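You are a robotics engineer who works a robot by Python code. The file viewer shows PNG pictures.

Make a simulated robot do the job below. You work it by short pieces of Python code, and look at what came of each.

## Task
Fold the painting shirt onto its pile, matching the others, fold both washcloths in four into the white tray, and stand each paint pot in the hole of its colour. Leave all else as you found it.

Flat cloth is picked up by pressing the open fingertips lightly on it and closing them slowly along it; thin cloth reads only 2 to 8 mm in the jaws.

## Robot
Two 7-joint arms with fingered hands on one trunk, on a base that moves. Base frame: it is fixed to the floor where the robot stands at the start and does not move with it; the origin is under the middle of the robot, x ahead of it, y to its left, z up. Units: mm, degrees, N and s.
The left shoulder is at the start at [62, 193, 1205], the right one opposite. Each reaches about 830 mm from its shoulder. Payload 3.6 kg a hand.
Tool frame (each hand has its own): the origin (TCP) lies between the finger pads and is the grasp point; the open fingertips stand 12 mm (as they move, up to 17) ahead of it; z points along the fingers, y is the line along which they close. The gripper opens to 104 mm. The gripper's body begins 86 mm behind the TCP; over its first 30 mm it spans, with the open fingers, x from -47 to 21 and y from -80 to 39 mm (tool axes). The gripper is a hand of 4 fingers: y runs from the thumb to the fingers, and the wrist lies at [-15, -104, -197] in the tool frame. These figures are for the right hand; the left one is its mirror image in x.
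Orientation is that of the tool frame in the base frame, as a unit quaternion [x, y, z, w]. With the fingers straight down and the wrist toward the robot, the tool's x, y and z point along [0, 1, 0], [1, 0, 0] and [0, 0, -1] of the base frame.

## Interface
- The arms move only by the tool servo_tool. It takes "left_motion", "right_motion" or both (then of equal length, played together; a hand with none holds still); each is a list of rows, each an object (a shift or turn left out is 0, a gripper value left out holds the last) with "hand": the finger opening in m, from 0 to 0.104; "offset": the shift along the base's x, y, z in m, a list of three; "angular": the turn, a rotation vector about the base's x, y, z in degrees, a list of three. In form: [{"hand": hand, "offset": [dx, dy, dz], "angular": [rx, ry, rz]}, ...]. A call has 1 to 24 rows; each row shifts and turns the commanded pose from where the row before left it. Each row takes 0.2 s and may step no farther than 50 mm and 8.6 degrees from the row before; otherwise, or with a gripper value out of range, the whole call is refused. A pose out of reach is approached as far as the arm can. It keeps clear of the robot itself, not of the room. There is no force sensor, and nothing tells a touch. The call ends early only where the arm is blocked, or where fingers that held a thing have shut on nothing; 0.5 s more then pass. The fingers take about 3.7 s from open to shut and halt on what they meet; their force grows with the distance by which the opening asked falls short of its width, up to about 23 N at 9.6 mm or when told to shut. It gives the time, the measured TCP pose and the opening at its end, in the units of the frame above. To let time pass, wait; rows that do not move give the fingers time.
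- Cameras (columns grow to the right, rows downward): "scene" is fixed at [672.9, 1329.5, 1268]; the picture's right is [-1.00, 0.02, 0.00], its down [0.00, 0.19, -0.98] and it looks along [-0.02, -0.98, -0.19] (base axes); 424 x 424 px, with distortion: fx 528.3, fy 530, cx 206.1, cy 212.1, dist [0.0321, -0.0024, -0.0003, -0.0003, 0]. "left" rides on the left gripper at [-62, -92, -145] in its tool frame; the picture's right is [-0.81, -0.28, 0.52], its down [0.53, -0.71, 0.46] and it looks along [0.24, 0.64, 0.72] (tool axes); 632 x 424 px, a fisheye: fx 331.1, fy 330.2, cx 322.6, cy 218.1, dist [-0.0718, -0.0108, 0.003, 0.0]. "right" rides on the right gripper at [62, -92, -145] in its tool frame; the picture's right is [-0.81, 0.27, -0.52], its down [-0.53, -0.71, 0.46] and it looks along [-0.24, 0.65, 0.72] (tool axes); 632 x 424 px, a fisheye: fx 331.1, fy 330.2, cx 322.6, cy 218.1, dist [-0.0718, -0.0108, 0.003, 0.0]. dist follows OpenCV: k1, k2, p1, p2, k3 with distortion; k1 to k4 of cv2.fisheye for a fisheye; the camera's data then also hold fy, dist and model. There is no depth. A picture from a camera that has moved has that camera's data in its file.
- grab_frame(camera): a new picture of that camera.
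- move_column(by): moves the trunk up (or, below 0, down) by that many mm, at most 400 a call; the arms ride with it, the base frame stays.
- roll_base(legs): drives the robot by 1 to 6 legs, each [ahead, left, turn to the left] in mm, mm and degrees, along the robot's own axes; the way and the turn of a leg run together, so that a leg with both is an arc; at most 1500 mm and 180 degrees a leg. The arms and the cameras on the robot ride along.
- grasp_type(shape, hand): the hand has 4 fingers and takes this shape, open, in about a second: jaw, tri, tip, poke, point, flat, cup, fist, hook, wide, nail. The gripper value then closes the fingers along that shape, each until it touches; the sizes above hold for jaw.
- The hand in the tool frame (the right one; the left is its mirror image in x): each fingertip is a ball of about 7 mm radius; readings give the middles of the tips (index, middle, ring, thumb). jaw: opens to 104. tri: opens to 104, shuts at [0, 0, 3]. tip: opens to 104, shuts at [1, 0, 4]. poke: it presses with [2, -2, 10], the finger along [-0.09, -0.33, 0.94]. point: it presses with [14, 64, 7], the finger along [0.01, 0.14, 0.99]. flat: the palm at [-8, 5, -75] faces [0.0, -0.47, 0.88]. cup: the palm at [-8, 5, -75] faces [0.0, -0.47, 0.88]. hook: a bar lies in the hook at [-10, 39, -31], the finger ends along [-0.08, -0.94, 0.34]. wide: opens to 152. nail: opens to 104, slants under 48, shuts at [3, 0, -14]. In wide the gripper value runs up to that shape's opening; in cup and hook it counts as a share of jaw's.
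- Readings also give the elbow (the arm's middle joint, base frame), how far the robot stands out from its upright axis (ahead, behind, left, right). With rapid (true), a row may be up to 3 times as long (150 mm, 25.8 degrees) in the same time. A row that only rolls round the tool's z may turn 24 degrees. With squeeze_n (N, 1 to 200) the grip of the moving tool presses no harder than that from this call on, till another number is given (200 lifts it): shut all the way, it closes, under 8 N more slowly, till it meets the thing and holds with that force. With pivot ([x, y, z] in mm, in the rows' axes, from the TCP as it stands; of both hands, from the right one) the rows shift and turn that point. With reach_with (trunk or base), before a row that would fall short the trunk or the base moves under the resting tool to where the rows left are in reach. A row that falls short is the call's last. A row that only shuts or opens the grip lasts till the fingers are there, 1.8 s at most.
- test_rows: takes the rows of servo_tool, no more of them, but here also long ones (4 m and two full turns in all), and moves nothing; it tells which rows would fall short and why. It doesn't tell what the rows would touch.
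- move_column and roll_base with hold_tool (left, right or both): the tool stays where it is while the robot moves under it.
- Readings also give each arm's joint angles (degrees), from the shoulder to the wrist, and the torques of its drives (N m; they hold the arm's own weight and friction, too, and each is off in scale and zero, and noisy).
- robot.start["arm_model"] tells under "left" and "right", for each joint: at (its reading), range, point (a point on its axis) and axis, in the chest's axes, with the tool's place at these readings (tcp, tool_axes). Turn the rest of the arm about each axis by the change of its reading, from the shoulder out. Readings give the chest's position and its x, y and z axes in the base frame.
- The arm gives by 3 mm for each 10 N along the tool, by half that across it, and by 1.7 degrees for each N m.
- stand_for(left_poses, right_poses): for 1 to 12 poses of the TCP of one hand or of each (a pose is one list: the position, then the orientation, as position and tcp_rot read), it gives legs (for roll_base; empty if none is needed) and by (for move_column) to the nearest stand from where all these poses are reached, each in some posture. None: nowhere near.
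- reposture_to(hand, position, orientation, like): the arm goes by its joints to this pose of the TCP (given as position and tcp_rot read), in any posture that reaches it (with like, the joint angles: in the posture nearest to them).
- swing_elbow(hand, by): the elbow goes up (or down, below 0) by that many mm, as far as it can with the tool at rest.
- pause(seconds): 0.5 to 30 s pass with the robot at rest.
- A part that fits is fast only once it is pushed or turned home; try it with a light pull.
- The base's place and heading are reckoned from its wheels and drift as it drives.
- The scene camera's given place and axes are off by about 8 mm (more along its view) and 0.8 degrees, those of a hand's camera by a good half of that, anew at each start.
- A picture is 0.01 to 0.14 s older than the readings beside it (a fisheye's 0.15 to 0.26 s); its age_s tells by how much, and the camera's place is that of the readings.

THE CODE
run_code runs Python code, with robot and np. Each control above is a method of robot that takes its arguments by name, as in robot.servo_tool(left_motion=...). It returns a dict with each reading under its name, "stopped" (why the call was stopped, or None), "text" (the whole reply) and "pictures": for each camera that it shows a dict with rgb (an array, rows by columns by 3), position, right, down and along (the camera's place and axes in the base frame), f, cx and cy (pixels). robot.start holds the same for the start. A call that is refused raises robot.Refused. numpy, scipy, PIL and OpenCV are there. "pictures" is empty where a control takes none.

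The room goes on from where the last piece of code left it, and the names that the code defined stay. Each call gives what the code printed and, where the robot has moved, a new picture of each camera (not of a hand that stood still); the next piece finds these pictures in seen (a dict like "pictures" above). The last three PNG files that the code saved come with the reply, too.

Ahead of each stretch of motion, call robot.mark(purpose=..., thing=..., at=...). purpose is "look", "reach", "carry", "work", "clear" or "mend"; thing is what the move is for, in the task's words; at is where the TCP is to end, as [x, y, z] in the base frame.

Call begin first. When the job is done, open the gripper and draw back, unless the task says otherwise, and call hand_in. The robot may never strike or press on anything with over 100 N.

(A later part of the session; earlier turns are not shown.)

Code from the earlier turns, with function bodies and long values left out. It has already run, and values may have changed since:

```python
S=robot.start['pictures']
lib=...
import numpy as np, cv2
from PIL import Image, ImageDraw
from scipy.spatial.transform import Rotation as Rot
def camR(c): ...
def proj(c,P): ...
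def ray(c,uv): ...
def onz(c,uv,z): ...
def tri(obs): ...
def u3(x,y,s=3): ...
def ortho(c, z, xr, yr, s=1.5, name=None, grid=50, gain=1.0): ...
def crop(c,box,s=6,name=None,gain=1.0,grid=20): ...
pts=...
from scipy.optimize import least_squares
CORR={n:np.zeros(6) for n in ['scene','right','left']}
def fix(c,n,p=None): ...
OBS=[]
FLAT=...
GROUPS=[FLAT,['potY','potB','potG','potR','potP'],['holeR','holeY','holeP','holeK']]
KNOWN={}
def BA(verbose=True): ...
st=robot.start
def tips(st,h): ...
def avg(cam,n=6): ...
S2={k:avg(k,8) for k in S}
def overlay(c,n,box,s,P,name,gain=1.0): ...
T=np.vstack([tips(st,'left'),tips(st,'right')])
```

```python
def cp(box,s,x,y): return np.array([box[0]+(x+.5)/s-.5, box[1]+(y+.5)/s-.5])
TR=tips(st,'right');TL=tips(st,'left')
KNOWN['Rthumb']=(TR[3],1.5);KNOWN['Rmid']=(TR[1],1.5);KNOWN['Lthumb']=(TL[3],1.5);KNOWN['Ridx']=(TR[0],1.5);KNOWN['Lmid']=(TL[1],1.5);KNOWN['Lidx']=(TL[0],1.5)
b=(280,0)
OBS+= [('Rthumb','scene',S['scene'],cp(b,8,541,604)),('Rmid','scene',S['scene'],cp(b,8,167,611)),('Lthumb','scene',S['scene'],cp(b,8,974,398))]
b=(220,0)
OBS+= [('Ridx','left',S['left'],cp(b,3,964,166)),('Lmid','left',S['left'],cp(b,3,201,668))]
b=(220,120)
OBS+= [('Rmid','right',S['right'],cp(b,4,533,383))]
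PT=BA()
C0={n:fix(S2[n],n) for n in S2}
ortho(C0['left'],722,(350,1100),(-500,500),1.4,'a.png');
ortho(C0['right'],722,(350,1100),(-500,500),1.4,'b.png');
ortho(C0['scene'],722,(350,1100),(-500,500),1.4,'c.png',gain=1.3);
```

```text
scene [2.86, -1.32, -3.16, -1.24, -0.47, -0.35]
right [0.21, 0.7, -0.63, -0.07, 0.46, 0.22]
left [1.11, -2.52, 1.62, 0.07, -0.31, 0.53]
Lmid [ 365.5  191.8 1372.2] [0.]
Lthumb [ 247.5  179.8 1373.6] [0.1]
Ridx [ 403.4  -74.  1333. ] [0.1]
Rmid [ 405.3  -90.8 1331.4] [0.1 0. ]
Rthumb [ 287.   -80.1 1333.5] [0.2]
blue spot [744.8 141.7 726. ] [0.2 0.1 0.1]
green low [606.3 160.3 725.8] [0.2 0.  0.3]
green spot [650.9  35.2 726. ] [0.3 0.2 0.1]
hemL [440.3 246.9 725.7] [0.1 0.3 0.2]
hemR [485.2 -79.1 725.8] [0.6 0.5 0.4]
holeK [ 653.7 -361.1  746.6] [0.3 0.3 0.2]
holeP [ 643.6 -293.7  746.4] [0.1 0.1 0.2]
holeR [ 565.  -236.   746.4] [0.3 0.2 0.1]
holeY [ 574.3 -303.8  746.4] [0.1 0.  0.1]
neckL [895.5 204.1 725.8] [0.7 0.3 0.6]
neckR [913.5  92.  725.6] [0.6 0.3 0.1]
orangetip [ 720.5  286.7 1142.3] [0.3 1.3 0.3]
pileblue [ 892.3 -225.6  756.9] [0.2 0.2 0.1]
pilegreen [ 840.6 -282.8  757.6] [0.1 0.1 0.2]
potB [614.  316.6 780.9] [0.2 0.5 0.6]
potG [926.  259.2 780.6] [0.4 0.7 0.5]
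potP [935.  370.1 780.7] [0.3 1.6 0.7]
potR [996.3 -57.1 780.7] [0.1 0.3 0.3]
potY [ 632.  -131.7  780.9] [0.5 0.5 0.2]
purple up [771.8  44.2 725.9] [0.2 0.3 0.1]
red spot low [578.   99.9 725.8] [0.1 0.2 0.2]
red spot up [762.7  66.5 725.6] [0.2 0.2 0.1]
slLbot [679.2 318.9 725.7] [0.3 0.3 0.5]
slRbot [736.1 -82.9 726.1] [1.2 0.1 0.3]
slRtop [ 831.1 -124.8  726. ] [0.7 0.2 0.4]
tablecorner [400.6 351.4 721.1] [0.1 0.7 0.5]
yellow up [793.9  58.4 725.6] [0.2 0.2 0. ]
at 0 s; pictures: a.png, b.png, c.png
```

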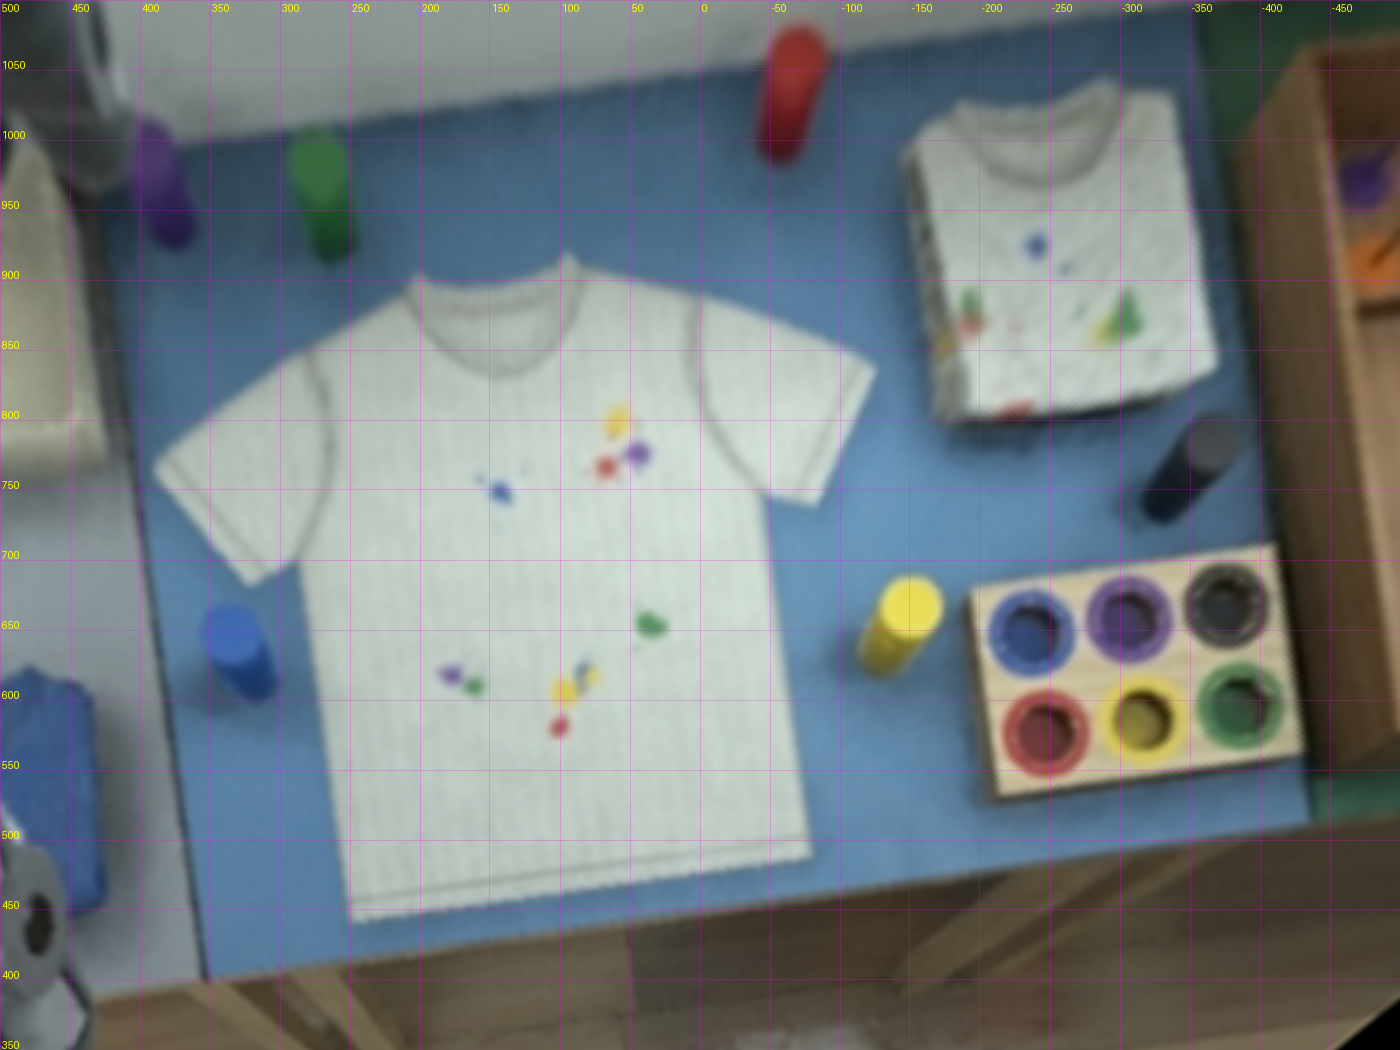

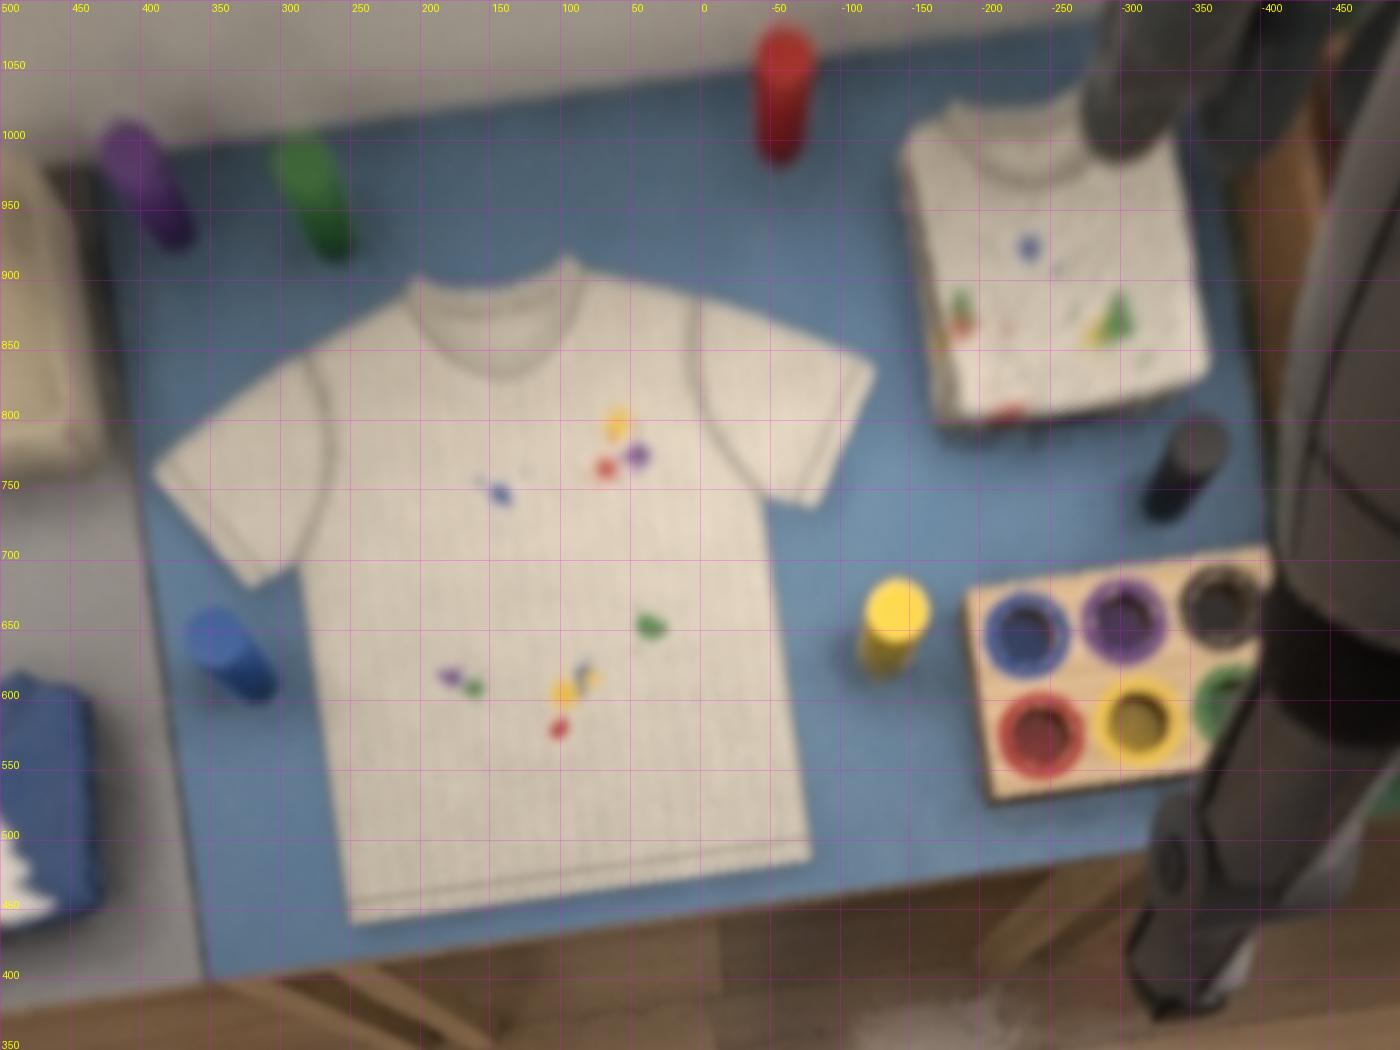

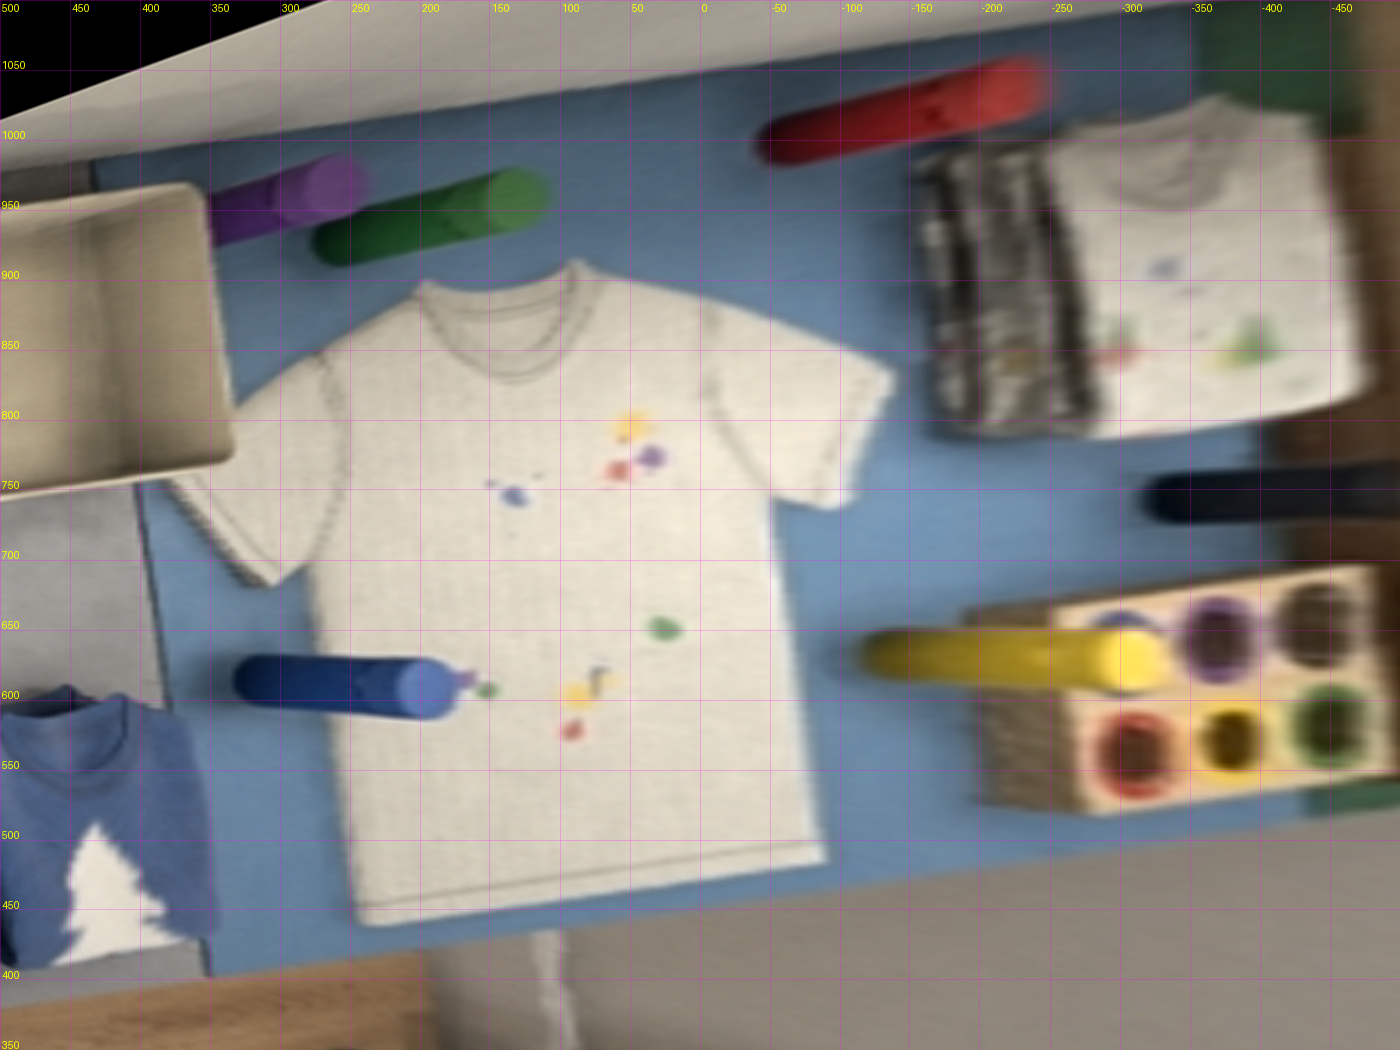

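```python
crop(S2['scene'],(0,105,215,300),6,'a.png',gain=1.4);
crop(S2['left'],(215,0,510,190),5,'b.png',gain=1.1);
crop(S2['right'],(60,0,460,170),4,'c.png',gain=1.1);
```

```text
at 0 s; pictures: a.png, b.png, c.png
```

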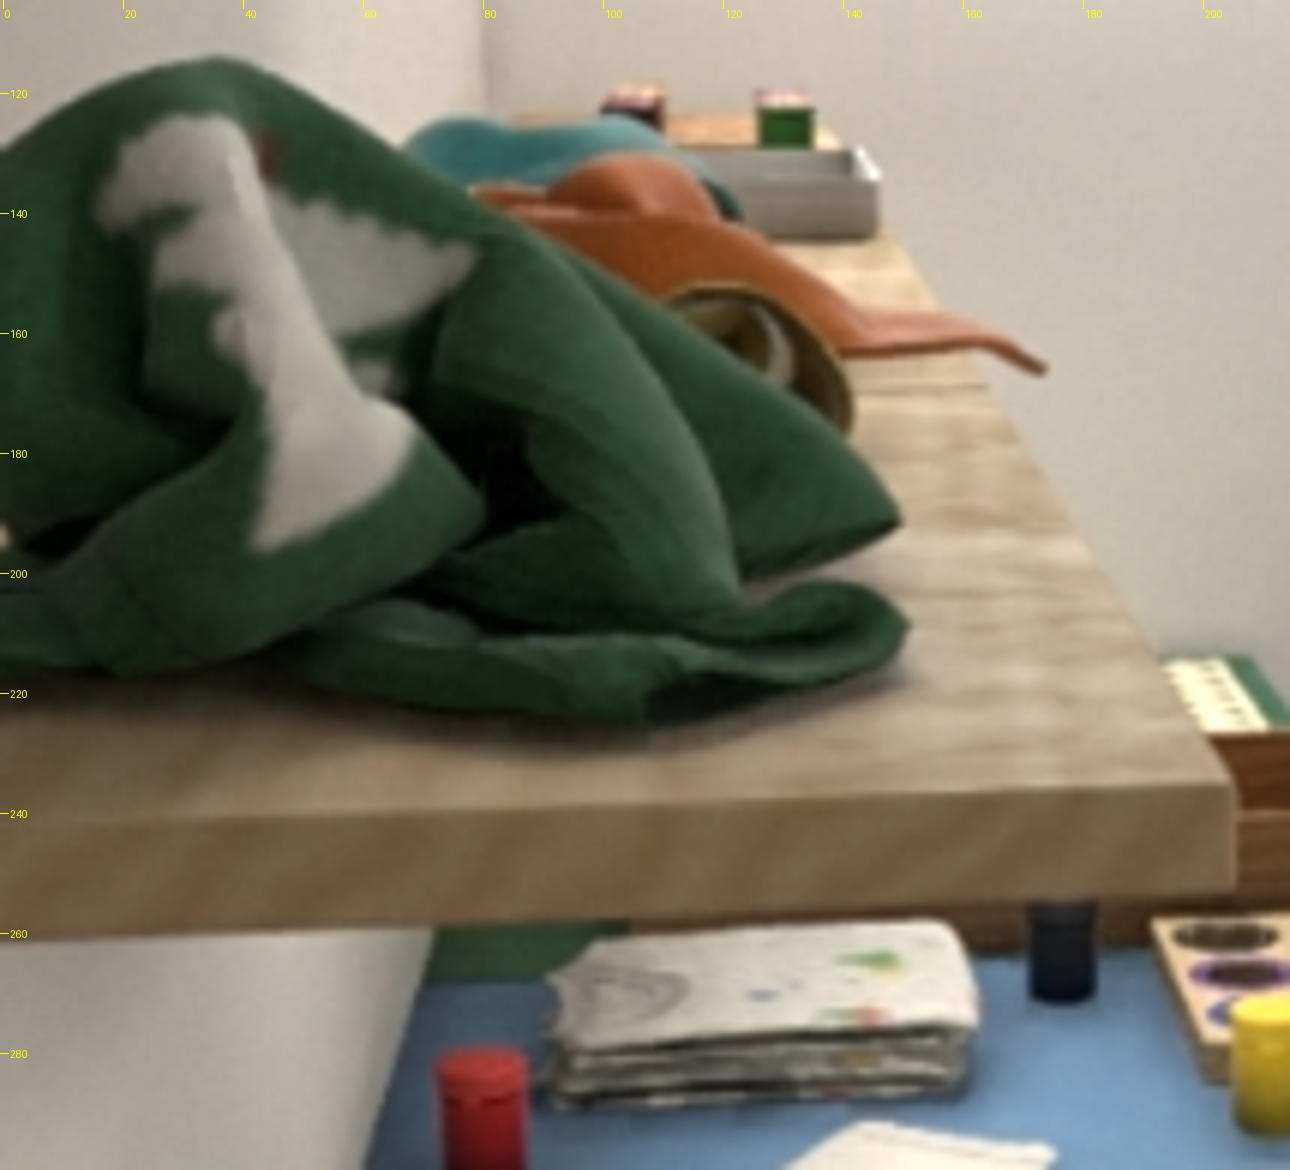

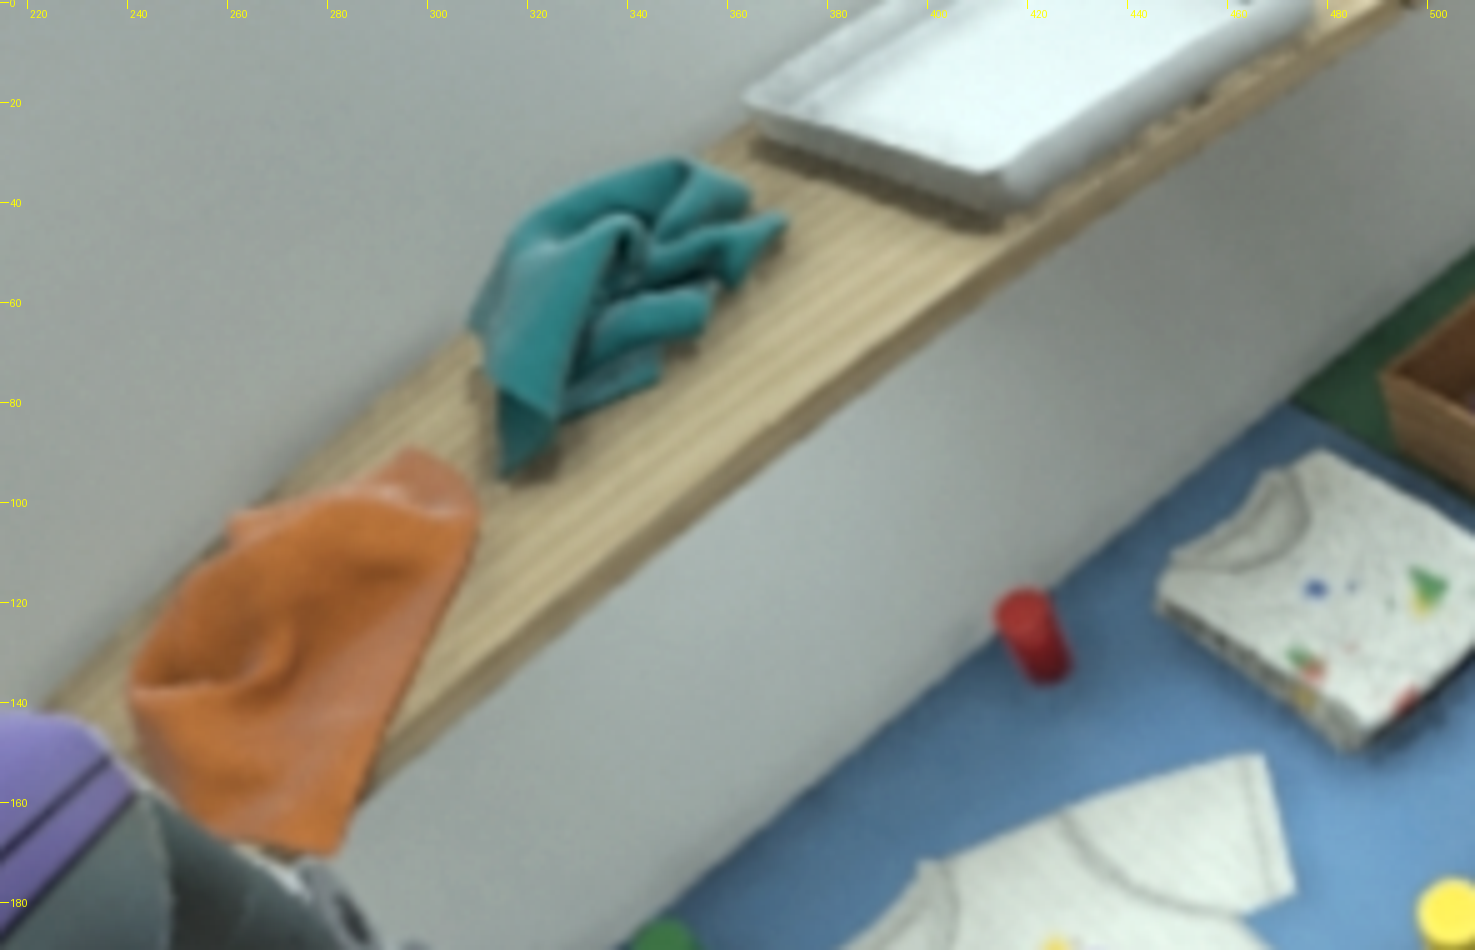

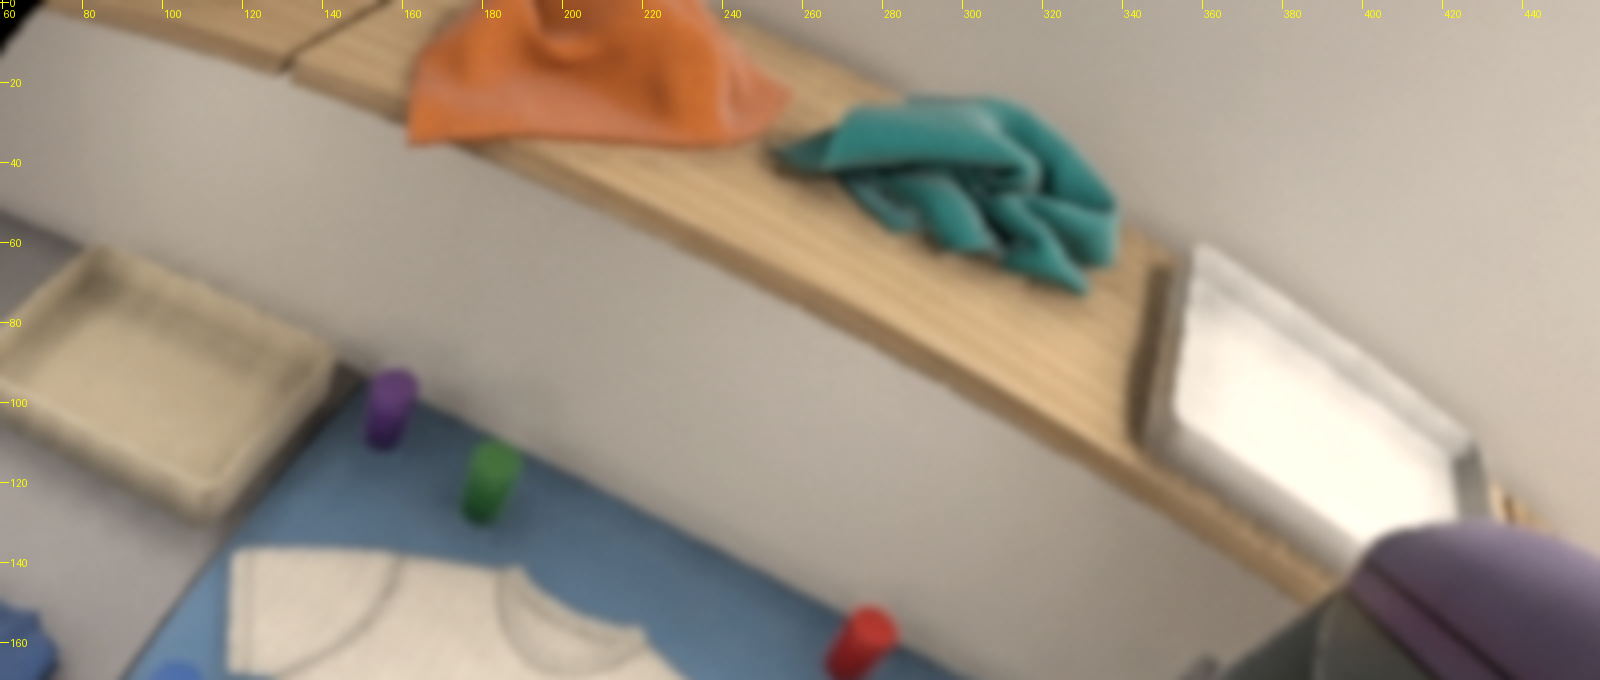

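```python
sc,L,R=C0['scene'],C0['left'],C0['right']
bs=(0,105);bl=(215,0);br=(60,0)
def t3(s=None,l=None,r=None):
    o=[]
    if s:o.append((sc,cp(bs,6,*s)))
    if l:o.append((L,cp(bl,5,*l)))
    if r:o.append((R,cp(br,4,*r)))
    return tri(o)
print('tray near front top',t3((878,180),(1003,173),(1167,425)))
print('tray near front bot',t3((876,238),(1012,213),(1148,455)))
print('tray near back top',t3(None,(745,97),(1198,243)))
print('teal tipR',t3(None,(787,218),(1087,292)))
print('teal tipL',t3(None,(505,478),(768,152)))
print('orange tip',t3((1047,371),(338,853),(408,145)))
print('shelf seam front',t3((985,386),None,(290,62)))
for z in (1140,1145,1150):
    print(z,onz(sc,cp(bs,6,1233,783),z),onz(sc,cp(bs,6,985,386),z),onz(sc,cp(bs,6,893,235),z))
# table back edge / front edge
for uv in [(960,600),(1420,245)]: print('back',onz(L,u3(*uv),722))
for uv in [(1182,1083),(1790,503)]: print('front',onz(L,u3(*uv),722))
ortho(L,1147,(650,1150),(-500,450),1.5,'a.png');
ortho(R,1147,(650,1150),(-500,450),1.5,'b.png');
```

```text
tray near front top (array([ 811.6, -102.8, 1177.3]), [0.5798079707683895, 1.131637889394042, 1.5663852124808155])
tray near front bot (array([ 815. , -103. , 1153.5]), [0.47557311226013294, 0.8721970261397275, 0.4361032564469978])
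tray near back top (array([1004.7,  -67.5, 1188.4]), [0.14954663286698527, 0.15482486587317243])
teal tipR (array([ 917.7,  -32.2, 1157.5]), [0.2189871914404039, 0.22502126215727972])
teal tipL (array([ 859. ,  152.2, 1155.9]), [0.03043814847966821, 0.038989722197333286])
orange tip (array([ 720.2,  287.9, 1142.3]), [0.6790376320897884, 0.5156773169339777, 0.2572008885154984])
shelf seam front (array([ 731.9,  395.8, 1148.9]), [0.7717929140643347, 0.6816605652114206])
1140 [ 664.   827.4 1140. ] [ 737.9  318.1 1140. ] [ 822.8 -274.8 1140. ]
1145 [ 664.2  846.8 1145. ] [ 735.3  357.1 1145. ] [ 817.  -212.9 1145. ]
1150 [ 664.4  866.3 1150. ] [ 732.7  396.2 1150. ] [ 811.1 -151.1 1150. ]
back [1014.1  375.2  722. ]
back [1084.3 -350.7  722. ]
front [399.2 351.9 722. ]
front [ 513.8 -432.6  722. ]
at 0 s; pictures: a.png, b.png
```

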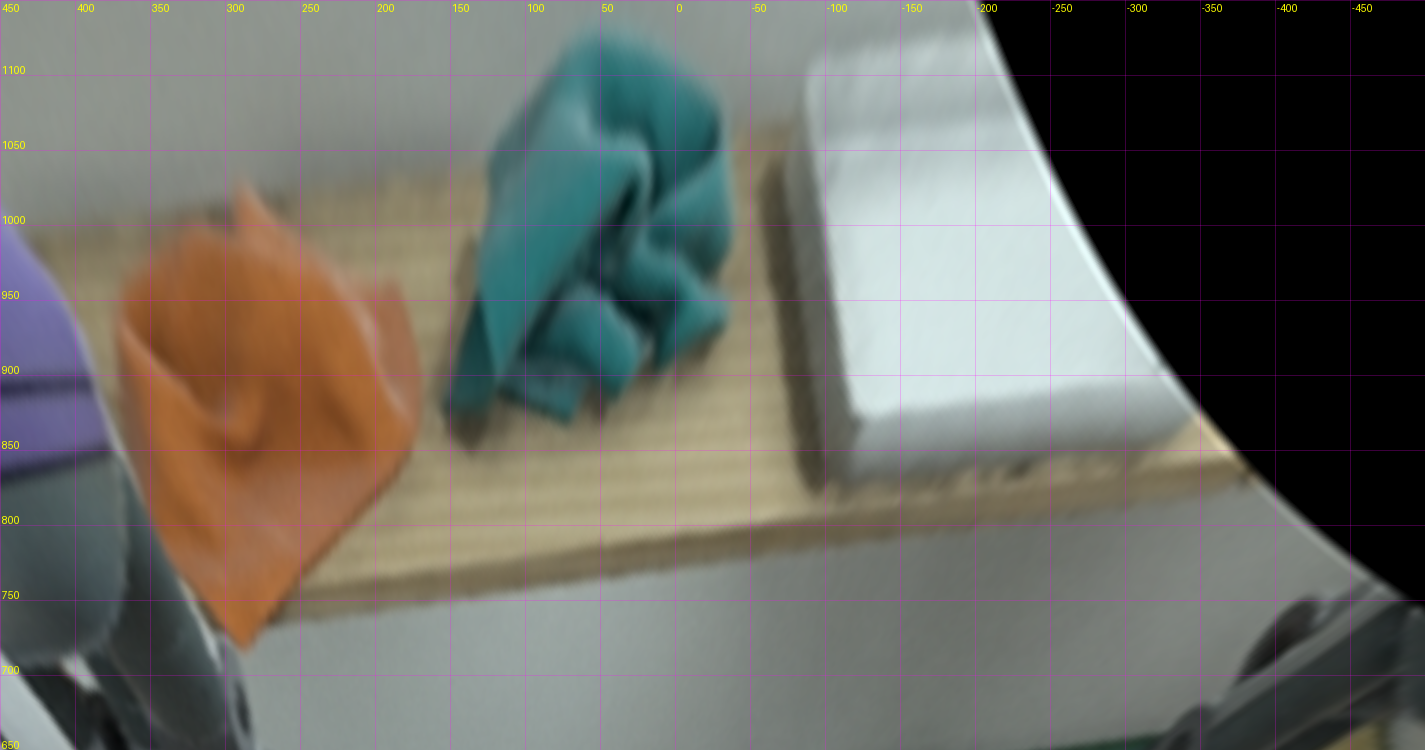

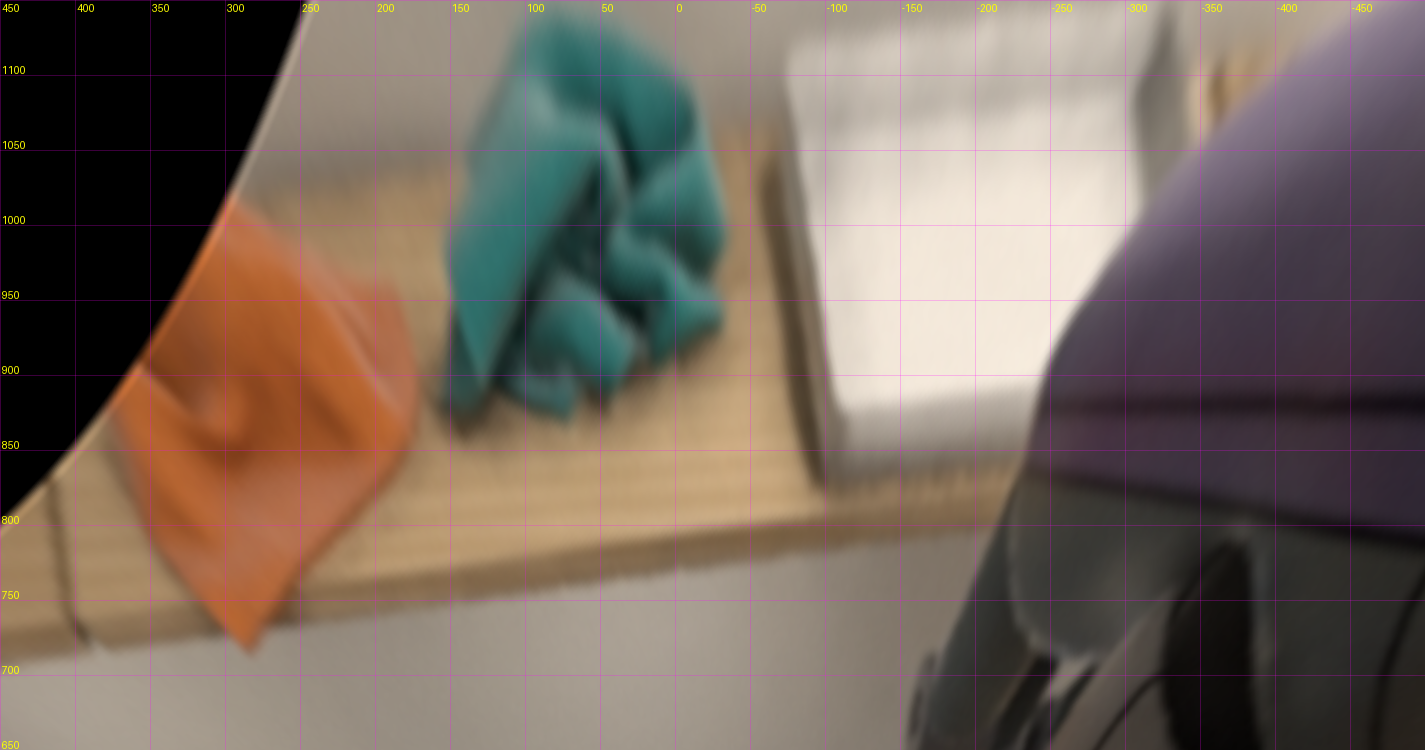

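```python
import time
lib2=r'''
TH=np.radians(8.2)
RT=Rot.from_rotvec([0,0,TH]).as_matrix()   # table frame (u,v,z) -> base
def B(p): return RT@np.array(p,float)
def U(p): return RT.T@np.array(p,float)
def tcam(c):
    d=dict(c)
    for k in ('position','right','down','along'): d[k]=RT.T@c[k]
    return d
'''
open('lib2.py','w').write(lib2); exec(lib2)
for k,p in PT.items(): print(k,U(p))
ortho(tcam(L),757,(740,1040),(-520,-220),4,'a.png',grid=20,gain=1.1);
ortho(tcam(L),725,(420,1040),(-520,320),1.7,'b.png');
crop(S2['scene'],(80,245,175,300),14,'c.png',gain=1.4);
```

```text
Lmid [ 389.2  137.7 1372.2]
Lthumb [ 270.6  142.6 1373.6]
Ridx [ 388.8 -130.8 1333. ]
Rmid [ 388.2 -147.7 1331.4]
Rthumb [ 272.6 -120.2 1333.5]
blue spot [757.4  34.  726. ]
green low [623.   72.2 725.8]
green spot [649.3 -58.  726. ]
hemL [471.  181.6 725.7]
hemR [ 468.9 -147.5  725.8]
holeK [ 595.5 -450.7  746.6]
holeP [ 595.2 -382.5  746.4]
holeR [ 525.5 -314.2  746.4]
holeY [ 525.1 -382.6  746.4]
neckL [915.5  74.3 725.8]
neckR [917.2 -39.2 725.6]
orangetip [ 754.   181.  1142.3]
pileblue [ 851.  -350.6  756.9]
pilegreen [ 791.6 -399.8  757.6]
potB [652.9 225.8 780.9]
potG [953.6 124.5 780.6]
potP [978.2 233.  780.7]
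potR [ 978.  -198.6  780.7]
potY [ 606.8 -220.4  780.9]
purple up [770.2 -66.4 725.9]
red spot low [586.3  16.5 725.8]
red spot up [764.4 -42.9 725.6]
slLbot [717.7 218.8 725.7]
slRbot [ 716.7 -187.1  726.1]
slRtop [ 804.8 -242.1  726. ]
tablecorner [446.6 290.6 721.1]
yellow up [794.1 -55.5 725.6]
at 0 s; pictures: a.png, b.png, c.png
```

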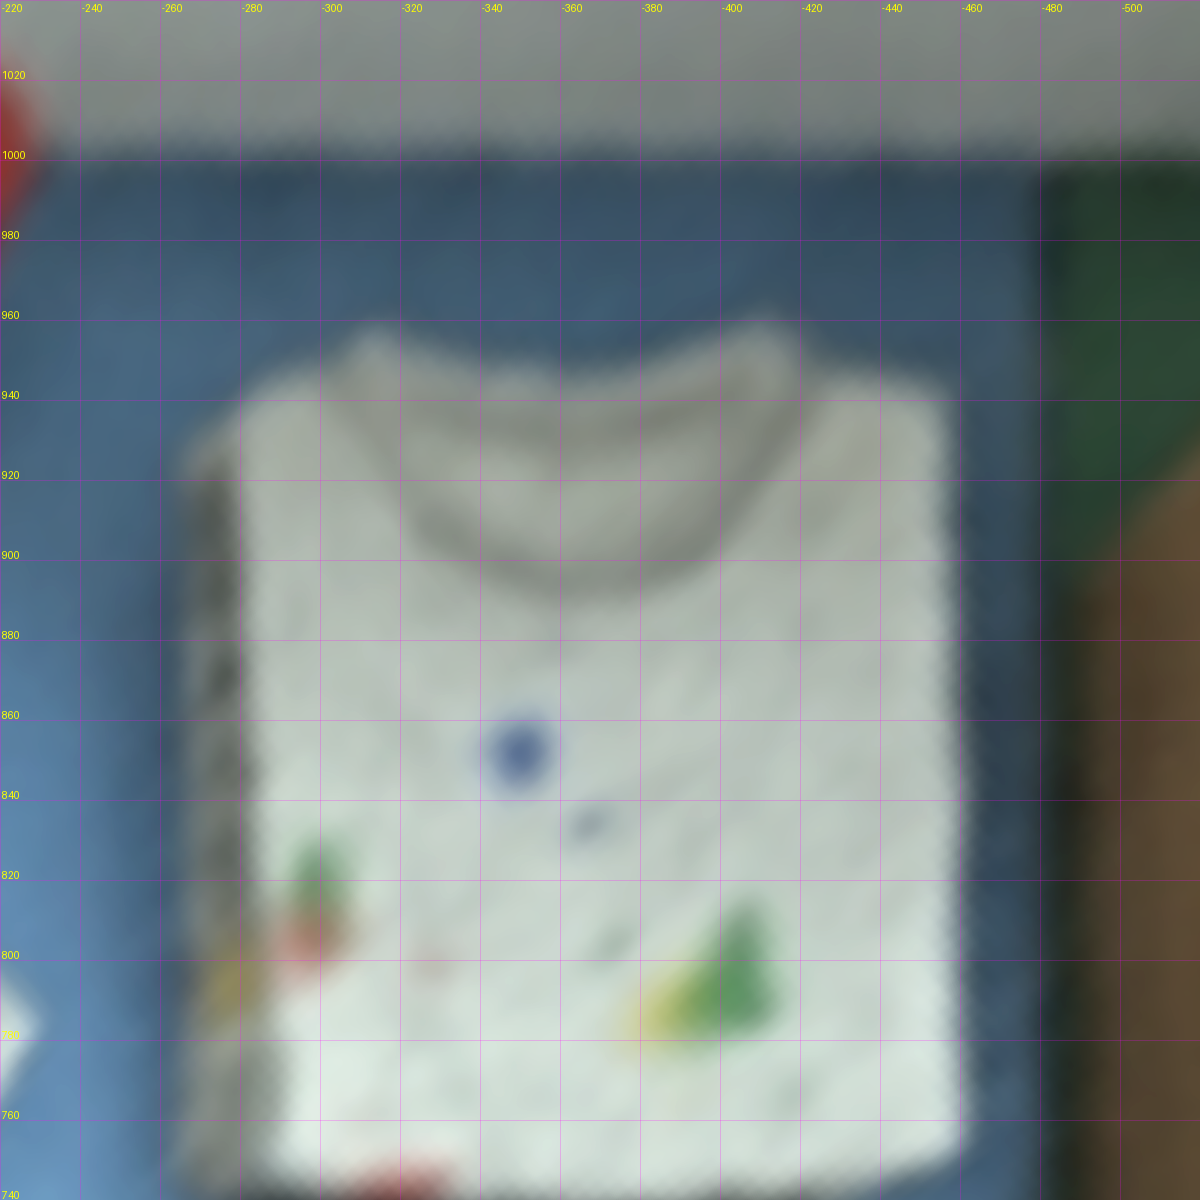

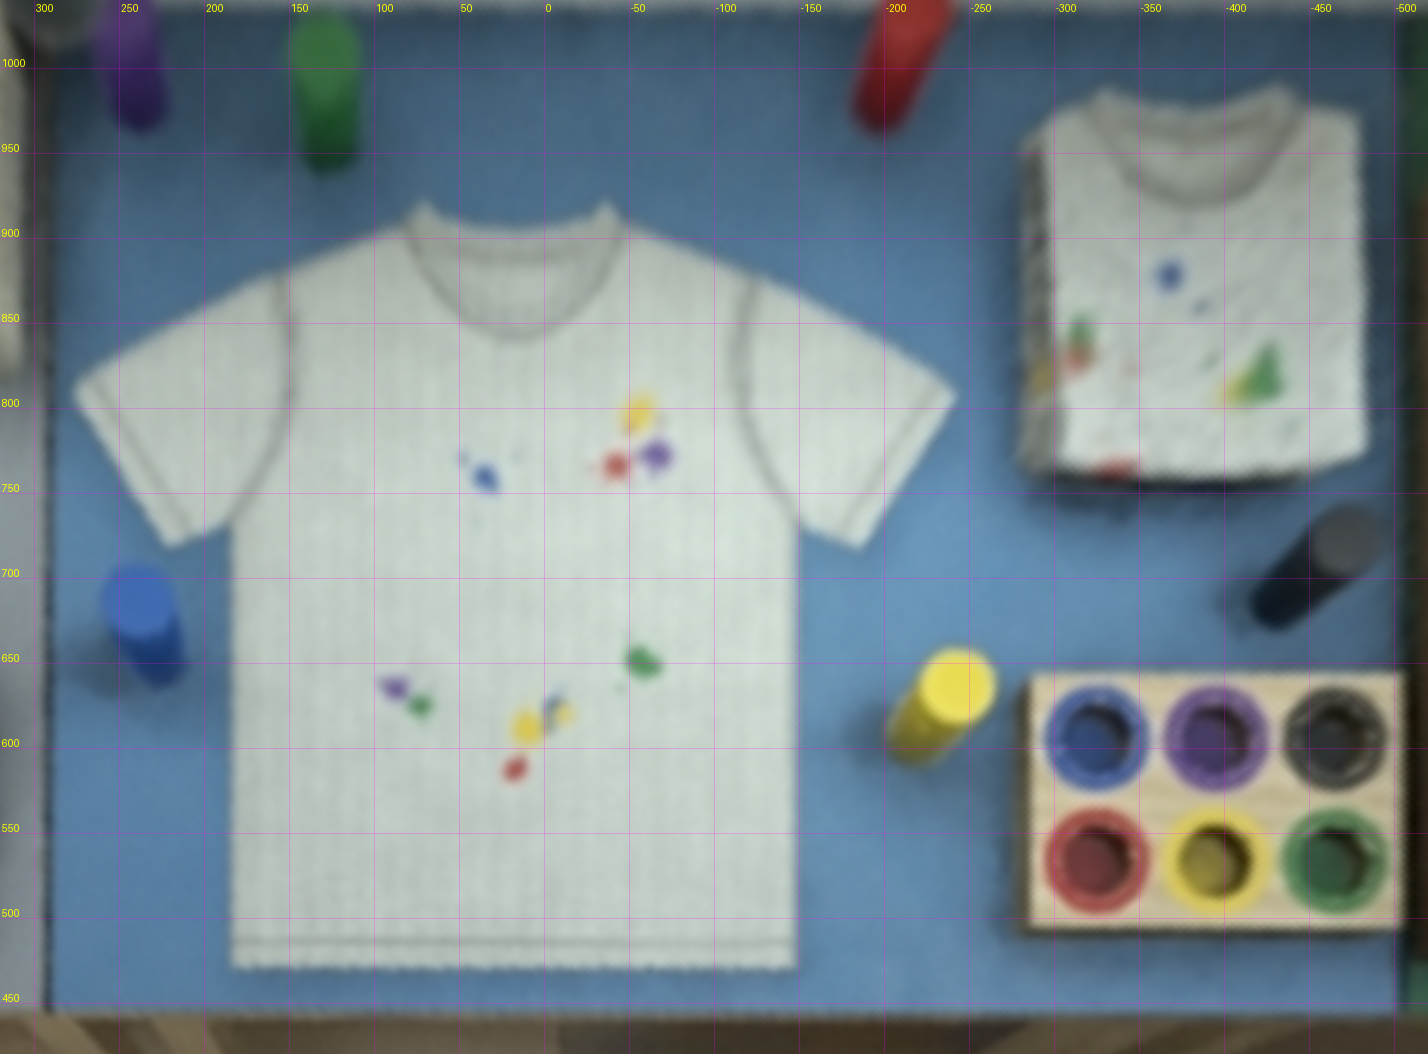

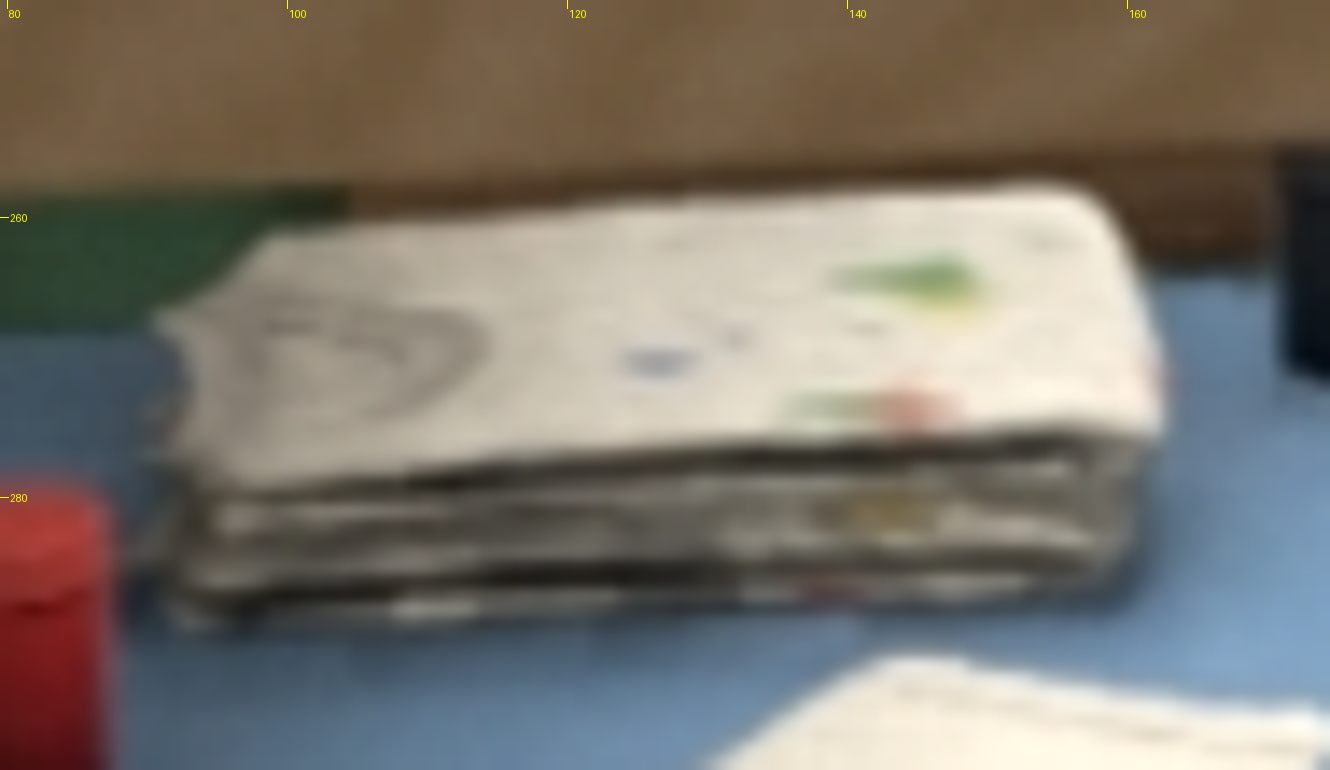

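```python
print('knee', tri([(L,u3(1575,1205)),(R,u3(265,1190))]), tri([(L,u3(1575,1205)),(sc,u3(1175,1130))]))
print('knee2', tri([(L,u3(1735,1090)),(sc,u3(1175,1130))]))
lib3=r'''
R0=np.array([[0,1,0],[1,0,0],[0,0,-1.]]).T
def ori(yaw=0,pitch=0,lean=0,side=0):
    """table-frame tool orientation. pitch: fingers swing toward the tool's +y; yaw about z;
    lean: then fingers swing toward the wall (+u); side: fingers swing toward +v"""
    return Rot.from_euler('x',side,degrees=True).as_matrix()@Rot.from_euler('y',-lean,degrees=True).as_matrix()@Rot.from_euler('z',yaw,degrees=True).as_matrix()@Rot.from_euler('y',-pitch,degrees=True).as_matrix()@R0
def pose(p,Rm): return list(map(float,B(p)))+list(map(float,Rot.from_matrix(RT@Rm).as_quat()))
'''
open('lib3.py','w').write(lib3); exec(lib3)
def sf(l=None,r=None):
    kw={}
    if l: kw['left_poses']=l
    if r: kw['right_poses']=r
    o=robot.stand_for(**kw); print(o['text'].replace('\n',' | '))
far=lambda v,s:[pose((875,v,735),ori(s*80,0,20)),pose((875,17+(v-17)*-0.6,900),ori(s*80,0,35))]
near=lambda v,s:[pose((490,v,735),ori(s*80,0,0)),pose((490,17+(v-17)*-0.6,900),ori(s*80,0,0))]
print('left tuck, L far'); sf(far(105,-1),near(105,1))
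print('left tuck, R far'); sf(near(105,-1),far(105,1))
print('right tuck, L far'); sf(far(-72,-1),near(-72,1))
print('right tuck, R far'); sf(near(-72,-1),far(-72,1))
print('both, L far'); sf(far(105,-1)+far(-72,-1),near(105,1)+near(-72,1))
print('both, R far'); sf(near(105,-1)+near(-72,-1),far(105,1)+far(-72,1))
print('pile'); sf([pose((690,90,735),ori()),pose((950,-300,980),ori(0,50)),pose((745,-300,775),ori(0,20))],[pose((690,-60,735),ori()),pose((950,-445,980),ori(0,50)),pose((745,-445,775),ori(0,20))])
```

```text
knee (array([107.8,  94.9, 564.3]), [0.7866404992900825, 0.8851106584263545]) (array([140.7,  86.3, 573.7]), [9.884631149171348, 12.758933862274748])
knee2 (array([  96. , -113. ,  465.5]), [0.46739850069298516, 0.5821310623019922])
left tuck, L far
legs: [[225.0, 0.0, 0.0], [0.0, 0.0, -15.0]] | by: -100.0
left tuck, R far
legs: [[225.0, 75.0, 0.0], [0.0, 0.0, 30.0]] | by: -100.0
right tuck, L far
legs: [[225.0, -75.0, 0.0]] | by: -200.0
right tuck, R far
legs: [[225.0, 0.0, 0.0], [0.0, 0.0, 30.0]] | by: -100.0
both, L far
legs: [[225.0, 0.0, 0.0], [0.0, 0.0, -15.0]] | by: -100.0
both, R far
legs: [[225.0, 75.0, 0.0], [0.0, 0.0, 30.0]] | by: -100.0
pile
legs: [[375.0, -75.0, 0.0]] | by: 0.0
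at 0 s; pictures: scene
```

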